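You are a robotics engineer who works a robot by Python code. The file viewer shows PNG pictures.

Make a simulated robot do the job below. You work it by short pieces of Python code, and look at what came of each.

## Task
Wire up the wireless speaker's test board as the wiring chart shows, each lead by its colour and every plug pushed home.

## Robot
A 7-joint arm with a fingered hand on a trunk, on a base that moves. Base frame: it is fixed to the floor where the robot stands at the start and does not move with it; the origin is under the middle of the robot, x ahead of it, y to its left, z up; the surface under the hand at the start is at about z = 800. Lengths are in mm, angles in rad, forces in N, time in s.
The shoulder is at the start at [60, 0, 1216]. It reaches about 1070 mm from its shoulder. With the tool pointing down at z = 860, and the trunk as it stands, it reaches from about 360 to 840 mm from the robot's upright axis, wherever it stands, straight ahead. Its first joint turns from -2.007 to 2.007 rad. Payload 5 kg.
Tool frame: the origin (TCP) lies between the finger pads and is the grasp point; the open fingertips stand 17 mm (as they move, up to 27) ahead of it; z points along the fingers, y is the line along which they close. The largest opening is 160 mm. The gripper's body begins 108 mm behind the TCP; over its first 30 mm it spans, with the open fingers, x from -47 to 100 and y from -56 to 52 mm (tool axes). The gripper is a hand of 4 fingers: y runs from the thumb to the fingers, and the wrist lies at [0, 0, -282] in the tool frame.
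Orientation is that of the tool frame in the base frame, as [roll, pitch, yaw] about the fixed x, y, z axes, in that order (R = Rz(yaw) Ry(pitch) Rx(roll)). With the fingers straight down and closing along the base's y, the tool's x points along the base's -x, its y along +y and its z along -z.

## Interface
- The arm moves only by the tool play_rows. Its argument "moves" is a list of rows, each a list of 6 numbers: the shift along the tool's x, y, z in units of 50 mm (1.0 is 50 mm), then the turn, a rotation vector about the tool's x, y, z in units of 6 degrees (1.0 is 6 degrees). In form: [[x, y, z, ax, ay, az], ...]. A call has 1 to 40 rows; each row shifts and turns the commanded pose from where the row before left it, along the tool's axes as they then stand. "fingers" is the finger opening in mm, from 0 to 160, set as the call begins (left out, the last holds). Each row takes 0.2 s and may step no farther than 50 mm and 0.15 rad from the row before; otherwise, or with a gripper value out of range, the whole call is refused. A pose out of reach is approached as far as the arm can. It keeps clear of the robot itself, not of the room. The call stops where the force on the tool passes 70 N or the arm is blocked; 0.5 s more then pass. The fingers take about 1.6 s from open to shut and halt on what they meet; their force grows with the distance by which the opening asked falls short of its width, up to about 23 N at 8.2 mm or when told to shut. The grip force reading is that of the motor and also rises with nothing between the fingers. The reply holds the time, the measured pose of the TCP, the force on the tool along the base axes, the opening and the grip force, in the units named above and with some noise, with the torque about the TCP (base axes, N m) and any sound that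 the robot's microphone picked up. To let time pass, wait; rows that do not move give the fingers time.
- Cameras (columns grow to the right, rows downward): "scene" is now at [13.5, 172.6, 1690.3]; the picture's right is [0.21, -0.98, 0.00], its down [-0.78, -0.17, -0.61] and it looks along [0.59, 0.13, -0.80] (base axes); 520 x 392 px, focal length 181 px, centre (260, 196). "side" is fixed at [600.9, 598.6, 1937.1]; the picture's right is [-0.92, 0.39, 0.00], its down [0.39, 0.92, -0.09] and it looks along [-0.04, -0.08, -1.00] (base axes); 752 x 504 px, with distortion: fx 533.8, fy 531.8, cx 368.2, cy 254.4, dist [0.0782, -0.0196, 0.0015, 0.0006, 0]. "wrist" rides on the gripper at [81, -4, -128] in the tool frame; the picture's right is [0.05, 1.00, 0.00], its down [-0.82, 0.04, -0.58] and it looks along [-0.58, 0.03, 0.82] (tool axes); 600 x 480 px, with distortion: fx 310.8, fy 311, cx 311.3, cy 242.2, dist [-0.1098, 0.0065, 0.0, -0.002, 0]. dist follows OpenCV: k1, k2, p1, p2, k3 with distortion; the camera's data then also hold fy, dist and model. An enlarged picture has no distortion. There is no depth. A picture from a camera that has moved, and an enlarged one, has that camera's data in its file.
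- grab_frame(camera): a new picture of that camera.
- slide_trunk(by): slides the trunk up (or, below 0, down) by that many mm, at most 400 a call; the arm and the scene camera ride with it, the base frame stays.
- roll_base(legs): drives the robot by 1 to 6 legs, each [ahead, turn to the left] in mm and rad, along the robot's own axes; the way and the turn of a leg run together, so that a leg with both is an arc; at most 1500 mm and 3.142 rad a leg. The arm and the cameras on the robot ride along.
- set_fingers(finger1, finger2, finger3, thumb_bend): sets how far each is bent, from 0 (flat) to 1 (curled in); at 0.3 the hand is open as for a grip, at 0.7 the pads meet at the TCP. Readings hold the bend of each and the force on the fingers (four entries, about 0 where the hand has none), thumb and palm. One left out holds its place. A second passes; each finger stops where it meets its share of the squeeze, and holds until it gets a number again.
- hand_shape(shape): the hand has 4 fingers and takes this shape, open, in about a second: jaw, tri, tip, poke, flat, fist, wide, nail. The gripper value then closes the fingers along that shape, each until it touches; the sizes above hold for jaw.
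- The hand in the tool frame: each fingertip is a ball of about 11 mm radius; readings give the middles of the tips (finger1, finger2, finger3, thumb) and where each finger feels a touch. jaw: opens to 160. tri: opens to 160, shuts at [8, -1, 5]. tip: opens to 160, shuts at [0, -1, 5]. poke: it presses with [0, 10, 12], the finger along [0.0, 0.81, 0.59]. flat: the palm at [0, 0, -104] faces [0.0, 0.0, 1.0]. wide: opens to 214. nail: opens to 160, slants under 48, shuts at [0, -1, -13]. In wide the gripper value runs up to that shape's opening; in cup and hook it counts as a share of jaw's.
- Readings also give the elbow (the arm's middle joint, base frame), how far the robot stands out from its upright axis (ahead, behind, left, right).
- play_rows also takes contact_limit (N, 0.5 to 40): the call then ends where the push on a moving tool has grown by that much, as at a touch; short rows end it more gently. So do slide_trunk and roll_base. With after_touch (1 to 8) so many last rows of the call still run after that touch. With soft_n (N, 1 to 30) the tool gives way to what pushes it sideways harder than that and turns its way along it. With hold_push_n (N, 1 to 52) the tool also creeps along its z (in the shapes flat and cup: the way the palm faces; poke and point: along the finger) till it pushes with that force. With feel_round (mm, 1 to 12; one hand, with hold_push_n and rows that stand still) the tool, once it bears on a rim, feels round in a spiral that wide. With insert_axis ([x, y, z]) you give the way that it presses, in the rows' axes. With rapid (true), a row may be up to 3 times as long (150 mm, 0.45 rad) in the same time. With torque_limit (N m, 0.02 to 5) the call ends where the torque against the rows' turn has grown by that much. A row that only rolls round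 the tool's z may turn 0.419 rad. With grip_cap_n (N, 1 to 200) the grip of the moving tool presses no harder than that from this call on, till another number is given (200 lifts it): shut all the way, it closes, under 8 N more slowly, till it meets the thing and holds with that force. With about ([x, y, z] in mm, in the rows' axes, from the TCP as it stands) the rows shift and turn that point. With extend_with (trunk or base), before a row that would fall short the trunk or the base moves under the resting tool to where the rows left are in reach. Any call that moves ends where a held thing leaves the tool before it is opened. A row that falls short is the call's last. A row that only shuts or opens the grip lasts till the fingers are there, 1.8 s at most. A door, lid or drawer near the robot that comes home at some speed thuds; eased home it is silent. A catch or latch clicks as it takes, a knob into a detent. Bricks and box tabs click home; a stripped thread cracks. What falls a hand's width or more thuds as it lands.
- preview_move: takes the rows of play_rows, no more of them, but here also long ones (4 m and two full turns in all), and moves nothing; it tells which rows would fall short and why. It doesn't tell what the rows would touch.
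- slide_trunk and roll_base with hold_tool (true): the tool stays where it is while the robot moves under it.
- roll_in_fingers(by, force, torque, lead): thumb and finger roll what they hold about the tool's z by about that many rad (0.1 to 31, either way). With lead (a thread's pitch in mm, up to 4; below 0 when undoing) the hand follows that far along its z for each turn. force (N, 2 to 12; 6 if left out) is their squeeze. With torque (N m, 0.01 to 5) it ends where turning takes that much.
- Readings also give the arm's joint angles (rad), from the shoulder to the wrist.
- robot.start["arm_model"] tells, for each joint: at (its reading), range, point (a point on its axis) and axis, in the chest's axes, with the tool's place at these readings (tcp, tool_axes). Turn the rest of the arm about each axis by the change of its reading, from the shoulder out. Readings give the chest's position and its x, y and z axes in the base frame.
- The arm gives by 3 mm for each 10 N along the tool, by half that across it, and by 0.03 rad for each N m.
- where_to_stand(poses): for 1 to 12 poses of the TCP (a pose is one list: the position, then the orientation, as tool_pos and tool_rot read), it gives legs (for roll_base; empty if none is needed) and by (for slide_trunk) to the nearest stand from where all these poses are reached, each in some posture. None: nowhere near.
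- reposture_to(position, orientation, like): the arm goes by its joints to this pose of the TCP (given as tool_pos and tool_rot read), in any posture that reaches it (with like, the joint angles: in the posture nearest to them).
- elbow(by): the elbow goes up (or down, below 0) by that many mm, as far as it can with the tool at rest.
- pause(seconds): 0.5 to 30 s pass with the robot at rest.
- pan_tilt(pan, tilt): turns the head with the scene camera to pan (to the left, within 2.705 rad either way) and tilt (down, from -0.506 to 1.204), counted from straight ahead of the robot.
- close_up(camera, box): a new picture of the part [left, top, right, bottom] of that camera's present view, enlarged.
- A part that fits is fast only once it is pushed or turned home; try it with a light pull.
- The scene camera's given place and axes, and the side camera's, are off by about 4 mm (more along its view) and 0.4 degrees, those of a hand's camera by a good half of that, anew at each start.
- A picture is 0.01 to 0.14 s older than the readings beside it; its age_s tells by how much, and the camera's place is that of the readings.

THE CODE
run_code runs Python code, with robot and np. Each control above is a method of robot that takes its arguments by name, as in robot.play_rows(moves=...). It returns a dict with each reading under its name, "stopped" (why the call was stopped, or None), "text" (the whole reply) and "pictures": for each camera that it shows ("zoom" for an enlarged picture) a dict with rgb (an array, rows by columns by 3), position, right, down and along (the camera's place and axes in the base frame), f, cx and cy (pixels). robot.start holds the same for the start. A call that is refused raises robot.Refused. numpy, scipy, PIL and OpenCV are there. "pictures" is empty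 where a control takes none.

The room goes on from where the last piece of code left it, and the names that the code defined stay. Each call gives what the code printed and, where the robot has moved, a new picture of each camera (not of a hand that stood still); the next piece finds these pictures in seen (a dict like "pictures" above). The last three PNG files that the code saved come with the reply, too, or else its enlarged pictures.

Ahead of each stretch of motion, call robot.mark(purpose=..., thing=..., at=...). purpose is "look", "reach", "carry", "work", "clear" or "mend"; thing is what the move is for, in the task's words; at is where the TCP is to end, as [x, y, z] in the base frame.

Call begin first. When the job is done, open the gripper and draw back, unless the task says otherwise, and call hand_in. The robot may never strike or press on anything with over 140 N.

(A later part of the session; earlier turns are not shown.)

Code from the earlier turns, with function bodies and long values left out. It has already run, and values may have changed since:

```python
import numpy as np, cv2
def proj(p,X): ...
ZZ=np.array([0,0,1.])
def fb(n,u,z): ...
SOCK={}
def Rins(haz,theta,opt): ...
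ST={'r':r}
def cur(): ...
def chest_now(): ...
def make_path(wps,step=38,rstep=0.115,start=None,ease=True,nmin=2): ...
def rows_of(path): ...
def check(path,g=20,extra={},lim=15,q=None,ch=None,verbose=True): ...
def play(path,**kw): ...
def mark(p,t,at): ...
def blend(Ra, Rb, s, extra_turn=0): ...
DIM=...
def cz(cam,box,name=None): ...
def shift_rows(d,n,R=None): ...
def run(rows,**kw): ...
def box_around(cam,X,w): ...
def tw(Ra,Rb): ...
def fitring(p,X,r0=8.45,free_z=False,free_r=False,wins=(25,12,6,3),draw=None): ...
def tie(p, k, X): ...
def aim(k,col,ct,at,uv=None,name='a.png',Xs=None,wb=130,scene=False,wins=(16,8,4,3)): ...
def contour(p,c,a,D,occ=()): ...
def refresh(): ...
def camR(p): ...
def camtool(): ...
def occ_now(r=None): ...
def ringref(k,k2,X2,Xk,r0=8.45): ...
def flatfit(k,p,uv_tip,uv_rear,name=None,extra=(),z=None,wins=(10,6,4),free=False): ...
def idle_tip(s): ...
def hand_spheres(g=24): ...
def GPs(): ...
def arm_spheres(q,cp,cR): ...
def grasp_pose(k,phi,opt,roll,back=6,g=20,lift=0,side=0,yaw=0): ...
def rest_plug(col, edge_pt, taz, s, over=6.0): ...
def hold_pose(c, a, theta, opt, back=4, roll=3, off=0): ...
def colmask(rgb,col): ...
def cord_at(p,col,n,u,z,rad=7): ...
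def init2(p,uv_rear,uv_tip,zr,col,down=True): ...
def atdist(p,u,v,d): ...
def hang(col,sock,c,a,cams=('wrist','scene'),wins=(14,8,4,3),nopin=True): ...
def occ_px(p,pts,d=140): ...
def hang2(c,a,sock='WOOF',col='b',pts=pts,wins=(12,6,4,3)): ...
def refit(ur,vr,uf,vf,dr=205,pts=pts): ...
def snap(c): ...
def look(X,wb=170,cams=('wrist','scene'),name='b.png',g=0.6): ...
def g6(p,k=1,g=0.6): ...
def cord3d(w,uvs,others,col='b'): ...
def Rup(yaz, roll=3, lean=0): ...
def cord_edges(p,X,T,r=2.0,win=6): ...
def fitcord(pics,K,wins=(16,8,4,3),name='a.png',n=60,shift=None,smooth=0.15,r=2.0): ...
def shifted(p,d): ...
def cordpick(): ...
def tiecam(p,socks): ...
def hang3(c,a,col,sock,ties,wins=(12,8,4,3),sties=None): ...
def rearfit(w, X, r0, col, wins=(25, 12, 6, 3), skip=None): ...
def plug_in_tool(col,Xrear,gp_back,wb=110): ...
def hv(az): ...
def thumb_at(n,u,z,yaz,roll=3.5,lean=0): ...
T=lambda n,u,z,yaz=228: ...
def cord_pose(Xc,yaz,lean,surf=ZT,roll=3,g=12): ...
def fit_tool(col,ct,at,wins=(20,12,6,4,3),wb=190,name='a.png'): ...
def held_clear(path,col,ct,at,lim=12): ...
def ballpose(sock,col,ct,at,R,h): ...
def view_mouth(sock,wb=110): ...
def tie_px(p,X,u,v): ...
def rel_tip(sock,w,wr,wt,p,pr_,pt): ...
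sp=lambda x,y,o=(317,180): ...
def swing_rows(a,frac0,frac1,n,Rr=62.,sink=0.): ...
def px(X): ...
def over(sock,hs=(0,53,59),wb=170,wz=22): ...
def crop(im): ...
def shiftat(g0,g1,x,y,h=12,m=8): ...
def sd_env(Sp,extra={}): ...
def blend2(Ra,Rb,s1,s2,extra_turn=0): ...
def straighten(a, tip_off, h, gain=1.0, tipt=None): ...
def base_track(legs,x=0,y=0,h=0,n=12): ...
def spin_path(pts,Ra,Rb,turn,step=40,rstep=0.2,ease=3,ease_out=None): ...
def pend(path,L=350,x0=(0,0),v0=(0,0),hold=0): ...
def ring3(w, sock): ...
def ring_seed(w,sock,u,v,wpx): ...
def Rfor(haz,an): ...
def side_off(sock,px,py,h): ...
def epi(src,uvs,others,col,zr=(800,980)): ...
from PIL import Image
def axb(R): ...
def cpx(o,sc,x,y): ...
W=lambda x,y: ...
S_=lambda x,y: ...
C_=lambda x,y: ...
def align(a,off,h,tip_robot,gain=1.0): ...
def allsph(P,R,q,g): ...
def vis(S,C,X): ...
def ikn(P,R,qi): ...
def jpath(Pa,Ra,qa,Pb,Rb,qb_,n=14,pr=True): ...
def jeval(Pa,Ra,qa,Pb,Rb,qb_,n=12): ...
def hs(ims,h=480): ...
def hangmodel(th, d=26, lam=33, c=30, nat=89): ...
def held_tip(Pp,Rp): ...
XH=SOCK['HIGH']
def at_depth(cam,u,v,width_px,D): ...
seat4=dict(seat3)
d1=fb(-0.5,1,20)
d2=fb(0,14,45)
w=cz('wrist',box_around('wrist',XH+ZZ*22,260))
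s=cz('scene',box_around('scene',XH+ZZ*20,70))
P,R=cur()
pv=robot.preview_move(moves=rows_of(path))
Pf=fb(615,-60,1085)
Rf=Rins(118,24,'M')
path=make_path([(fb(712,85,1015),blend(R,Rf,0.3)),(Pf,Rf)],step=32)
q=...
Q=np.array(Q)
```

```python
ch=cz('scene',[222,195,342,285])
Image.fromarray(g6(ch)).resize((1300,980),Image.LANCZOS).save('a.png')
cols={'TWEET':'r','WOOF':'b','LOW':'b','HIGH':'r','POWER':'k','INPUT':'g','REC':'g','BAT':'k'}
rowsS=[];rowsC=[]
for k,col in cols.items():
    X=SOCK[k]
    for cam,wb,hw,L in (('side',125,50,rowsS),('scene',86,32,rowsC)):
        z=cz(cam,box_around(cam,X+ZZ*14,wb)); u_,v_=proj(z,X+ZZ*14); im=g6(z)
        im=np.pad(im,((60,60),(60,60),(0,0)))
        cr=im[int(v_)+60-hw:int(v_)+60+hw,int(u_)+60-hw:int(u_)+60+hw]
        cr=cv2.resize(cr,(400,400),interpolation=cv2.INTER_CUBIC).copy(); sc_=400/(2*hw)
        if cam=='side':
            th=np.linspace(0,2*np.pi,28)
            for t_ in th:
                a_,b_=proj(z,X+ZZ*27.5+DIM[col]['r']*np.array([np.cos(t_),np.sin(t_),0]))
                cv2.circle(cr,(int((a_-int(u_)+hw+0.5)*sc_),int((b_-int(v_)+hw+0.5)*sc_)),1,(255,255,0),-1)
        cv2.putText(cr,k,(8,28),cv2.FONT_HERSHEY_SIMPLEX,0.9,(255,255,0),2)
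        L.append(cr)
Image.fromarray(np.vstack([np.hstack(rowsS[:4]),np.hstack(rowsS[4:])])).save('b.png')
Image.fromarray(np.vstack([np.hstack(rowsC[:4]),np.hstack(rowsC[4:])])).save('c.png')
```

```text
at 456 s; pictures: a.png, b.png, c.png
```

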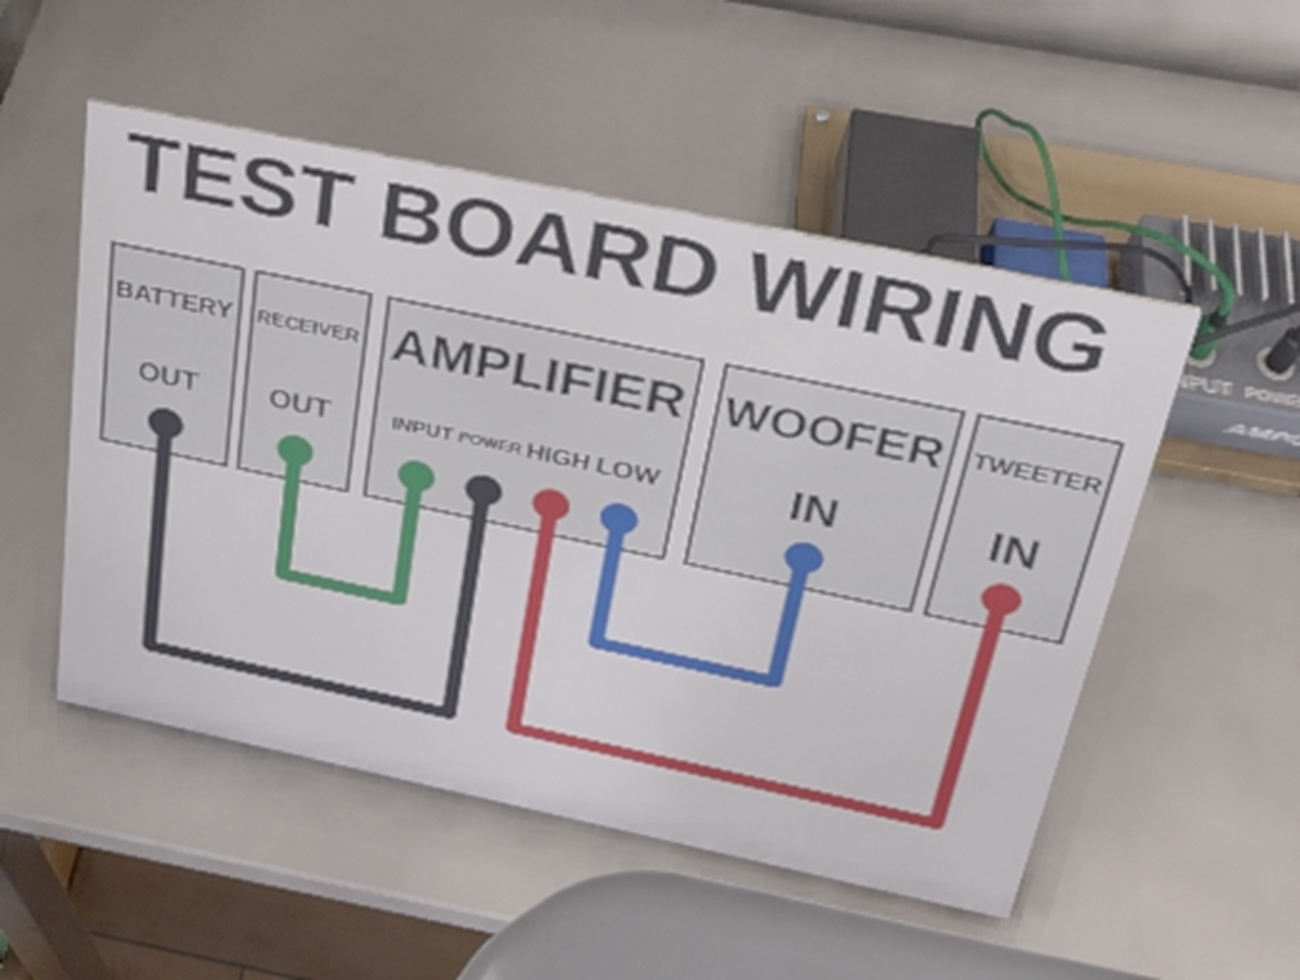

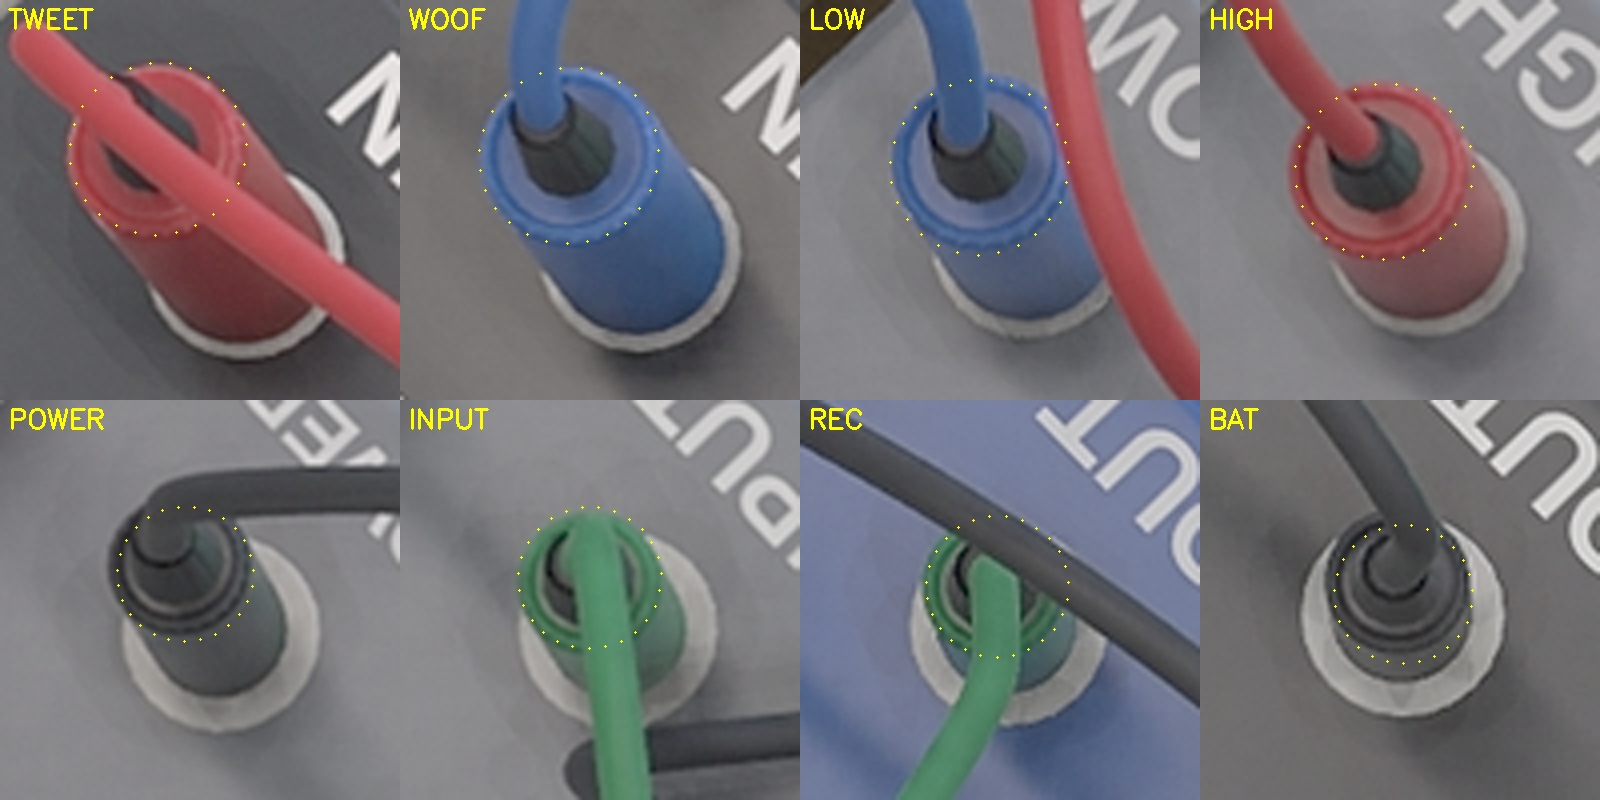

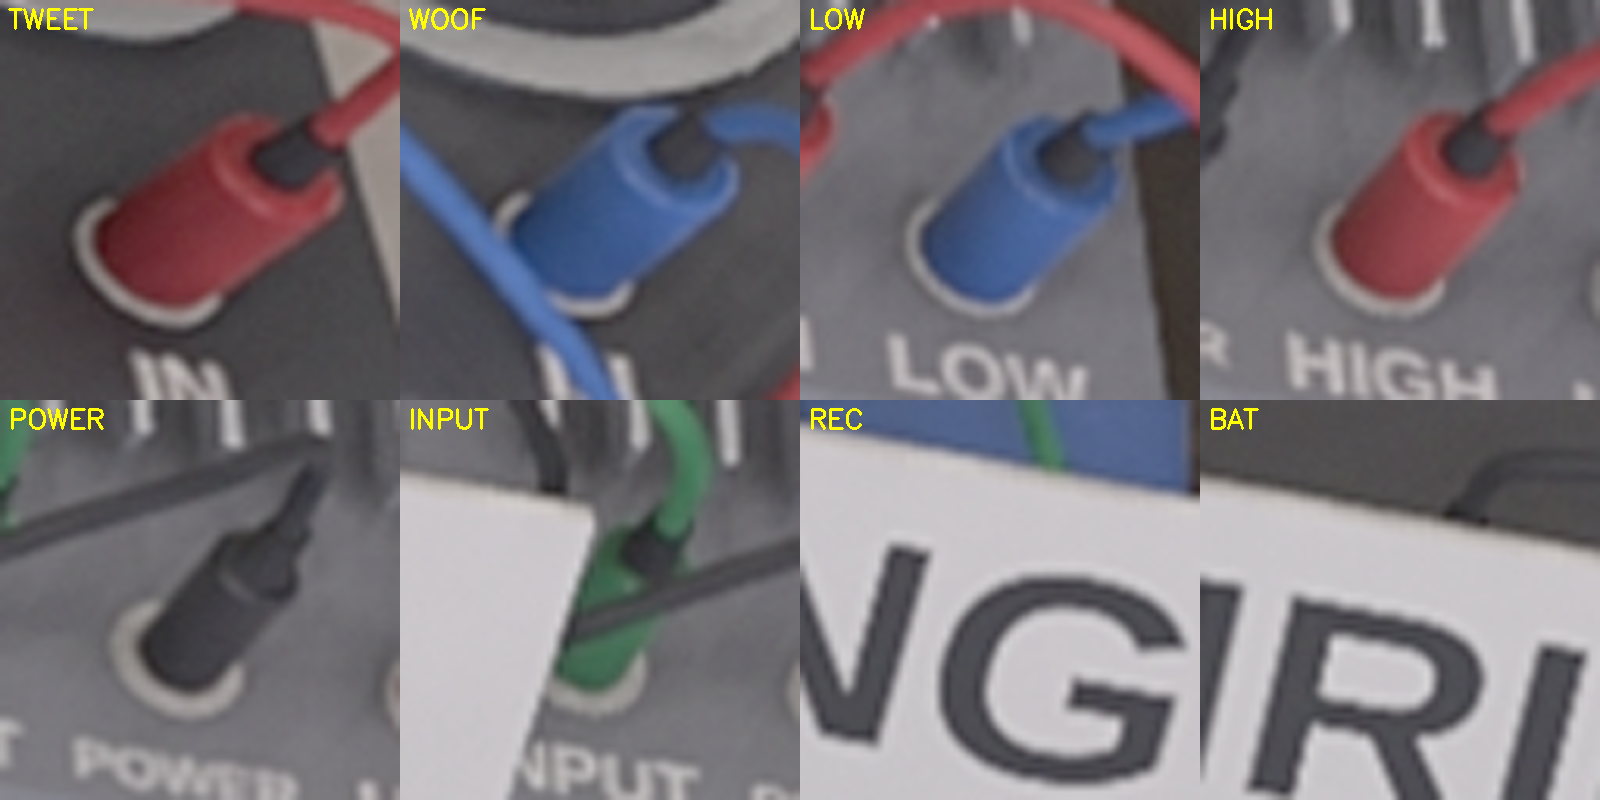

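Request:
hand_in()

```text
Handed in.
```

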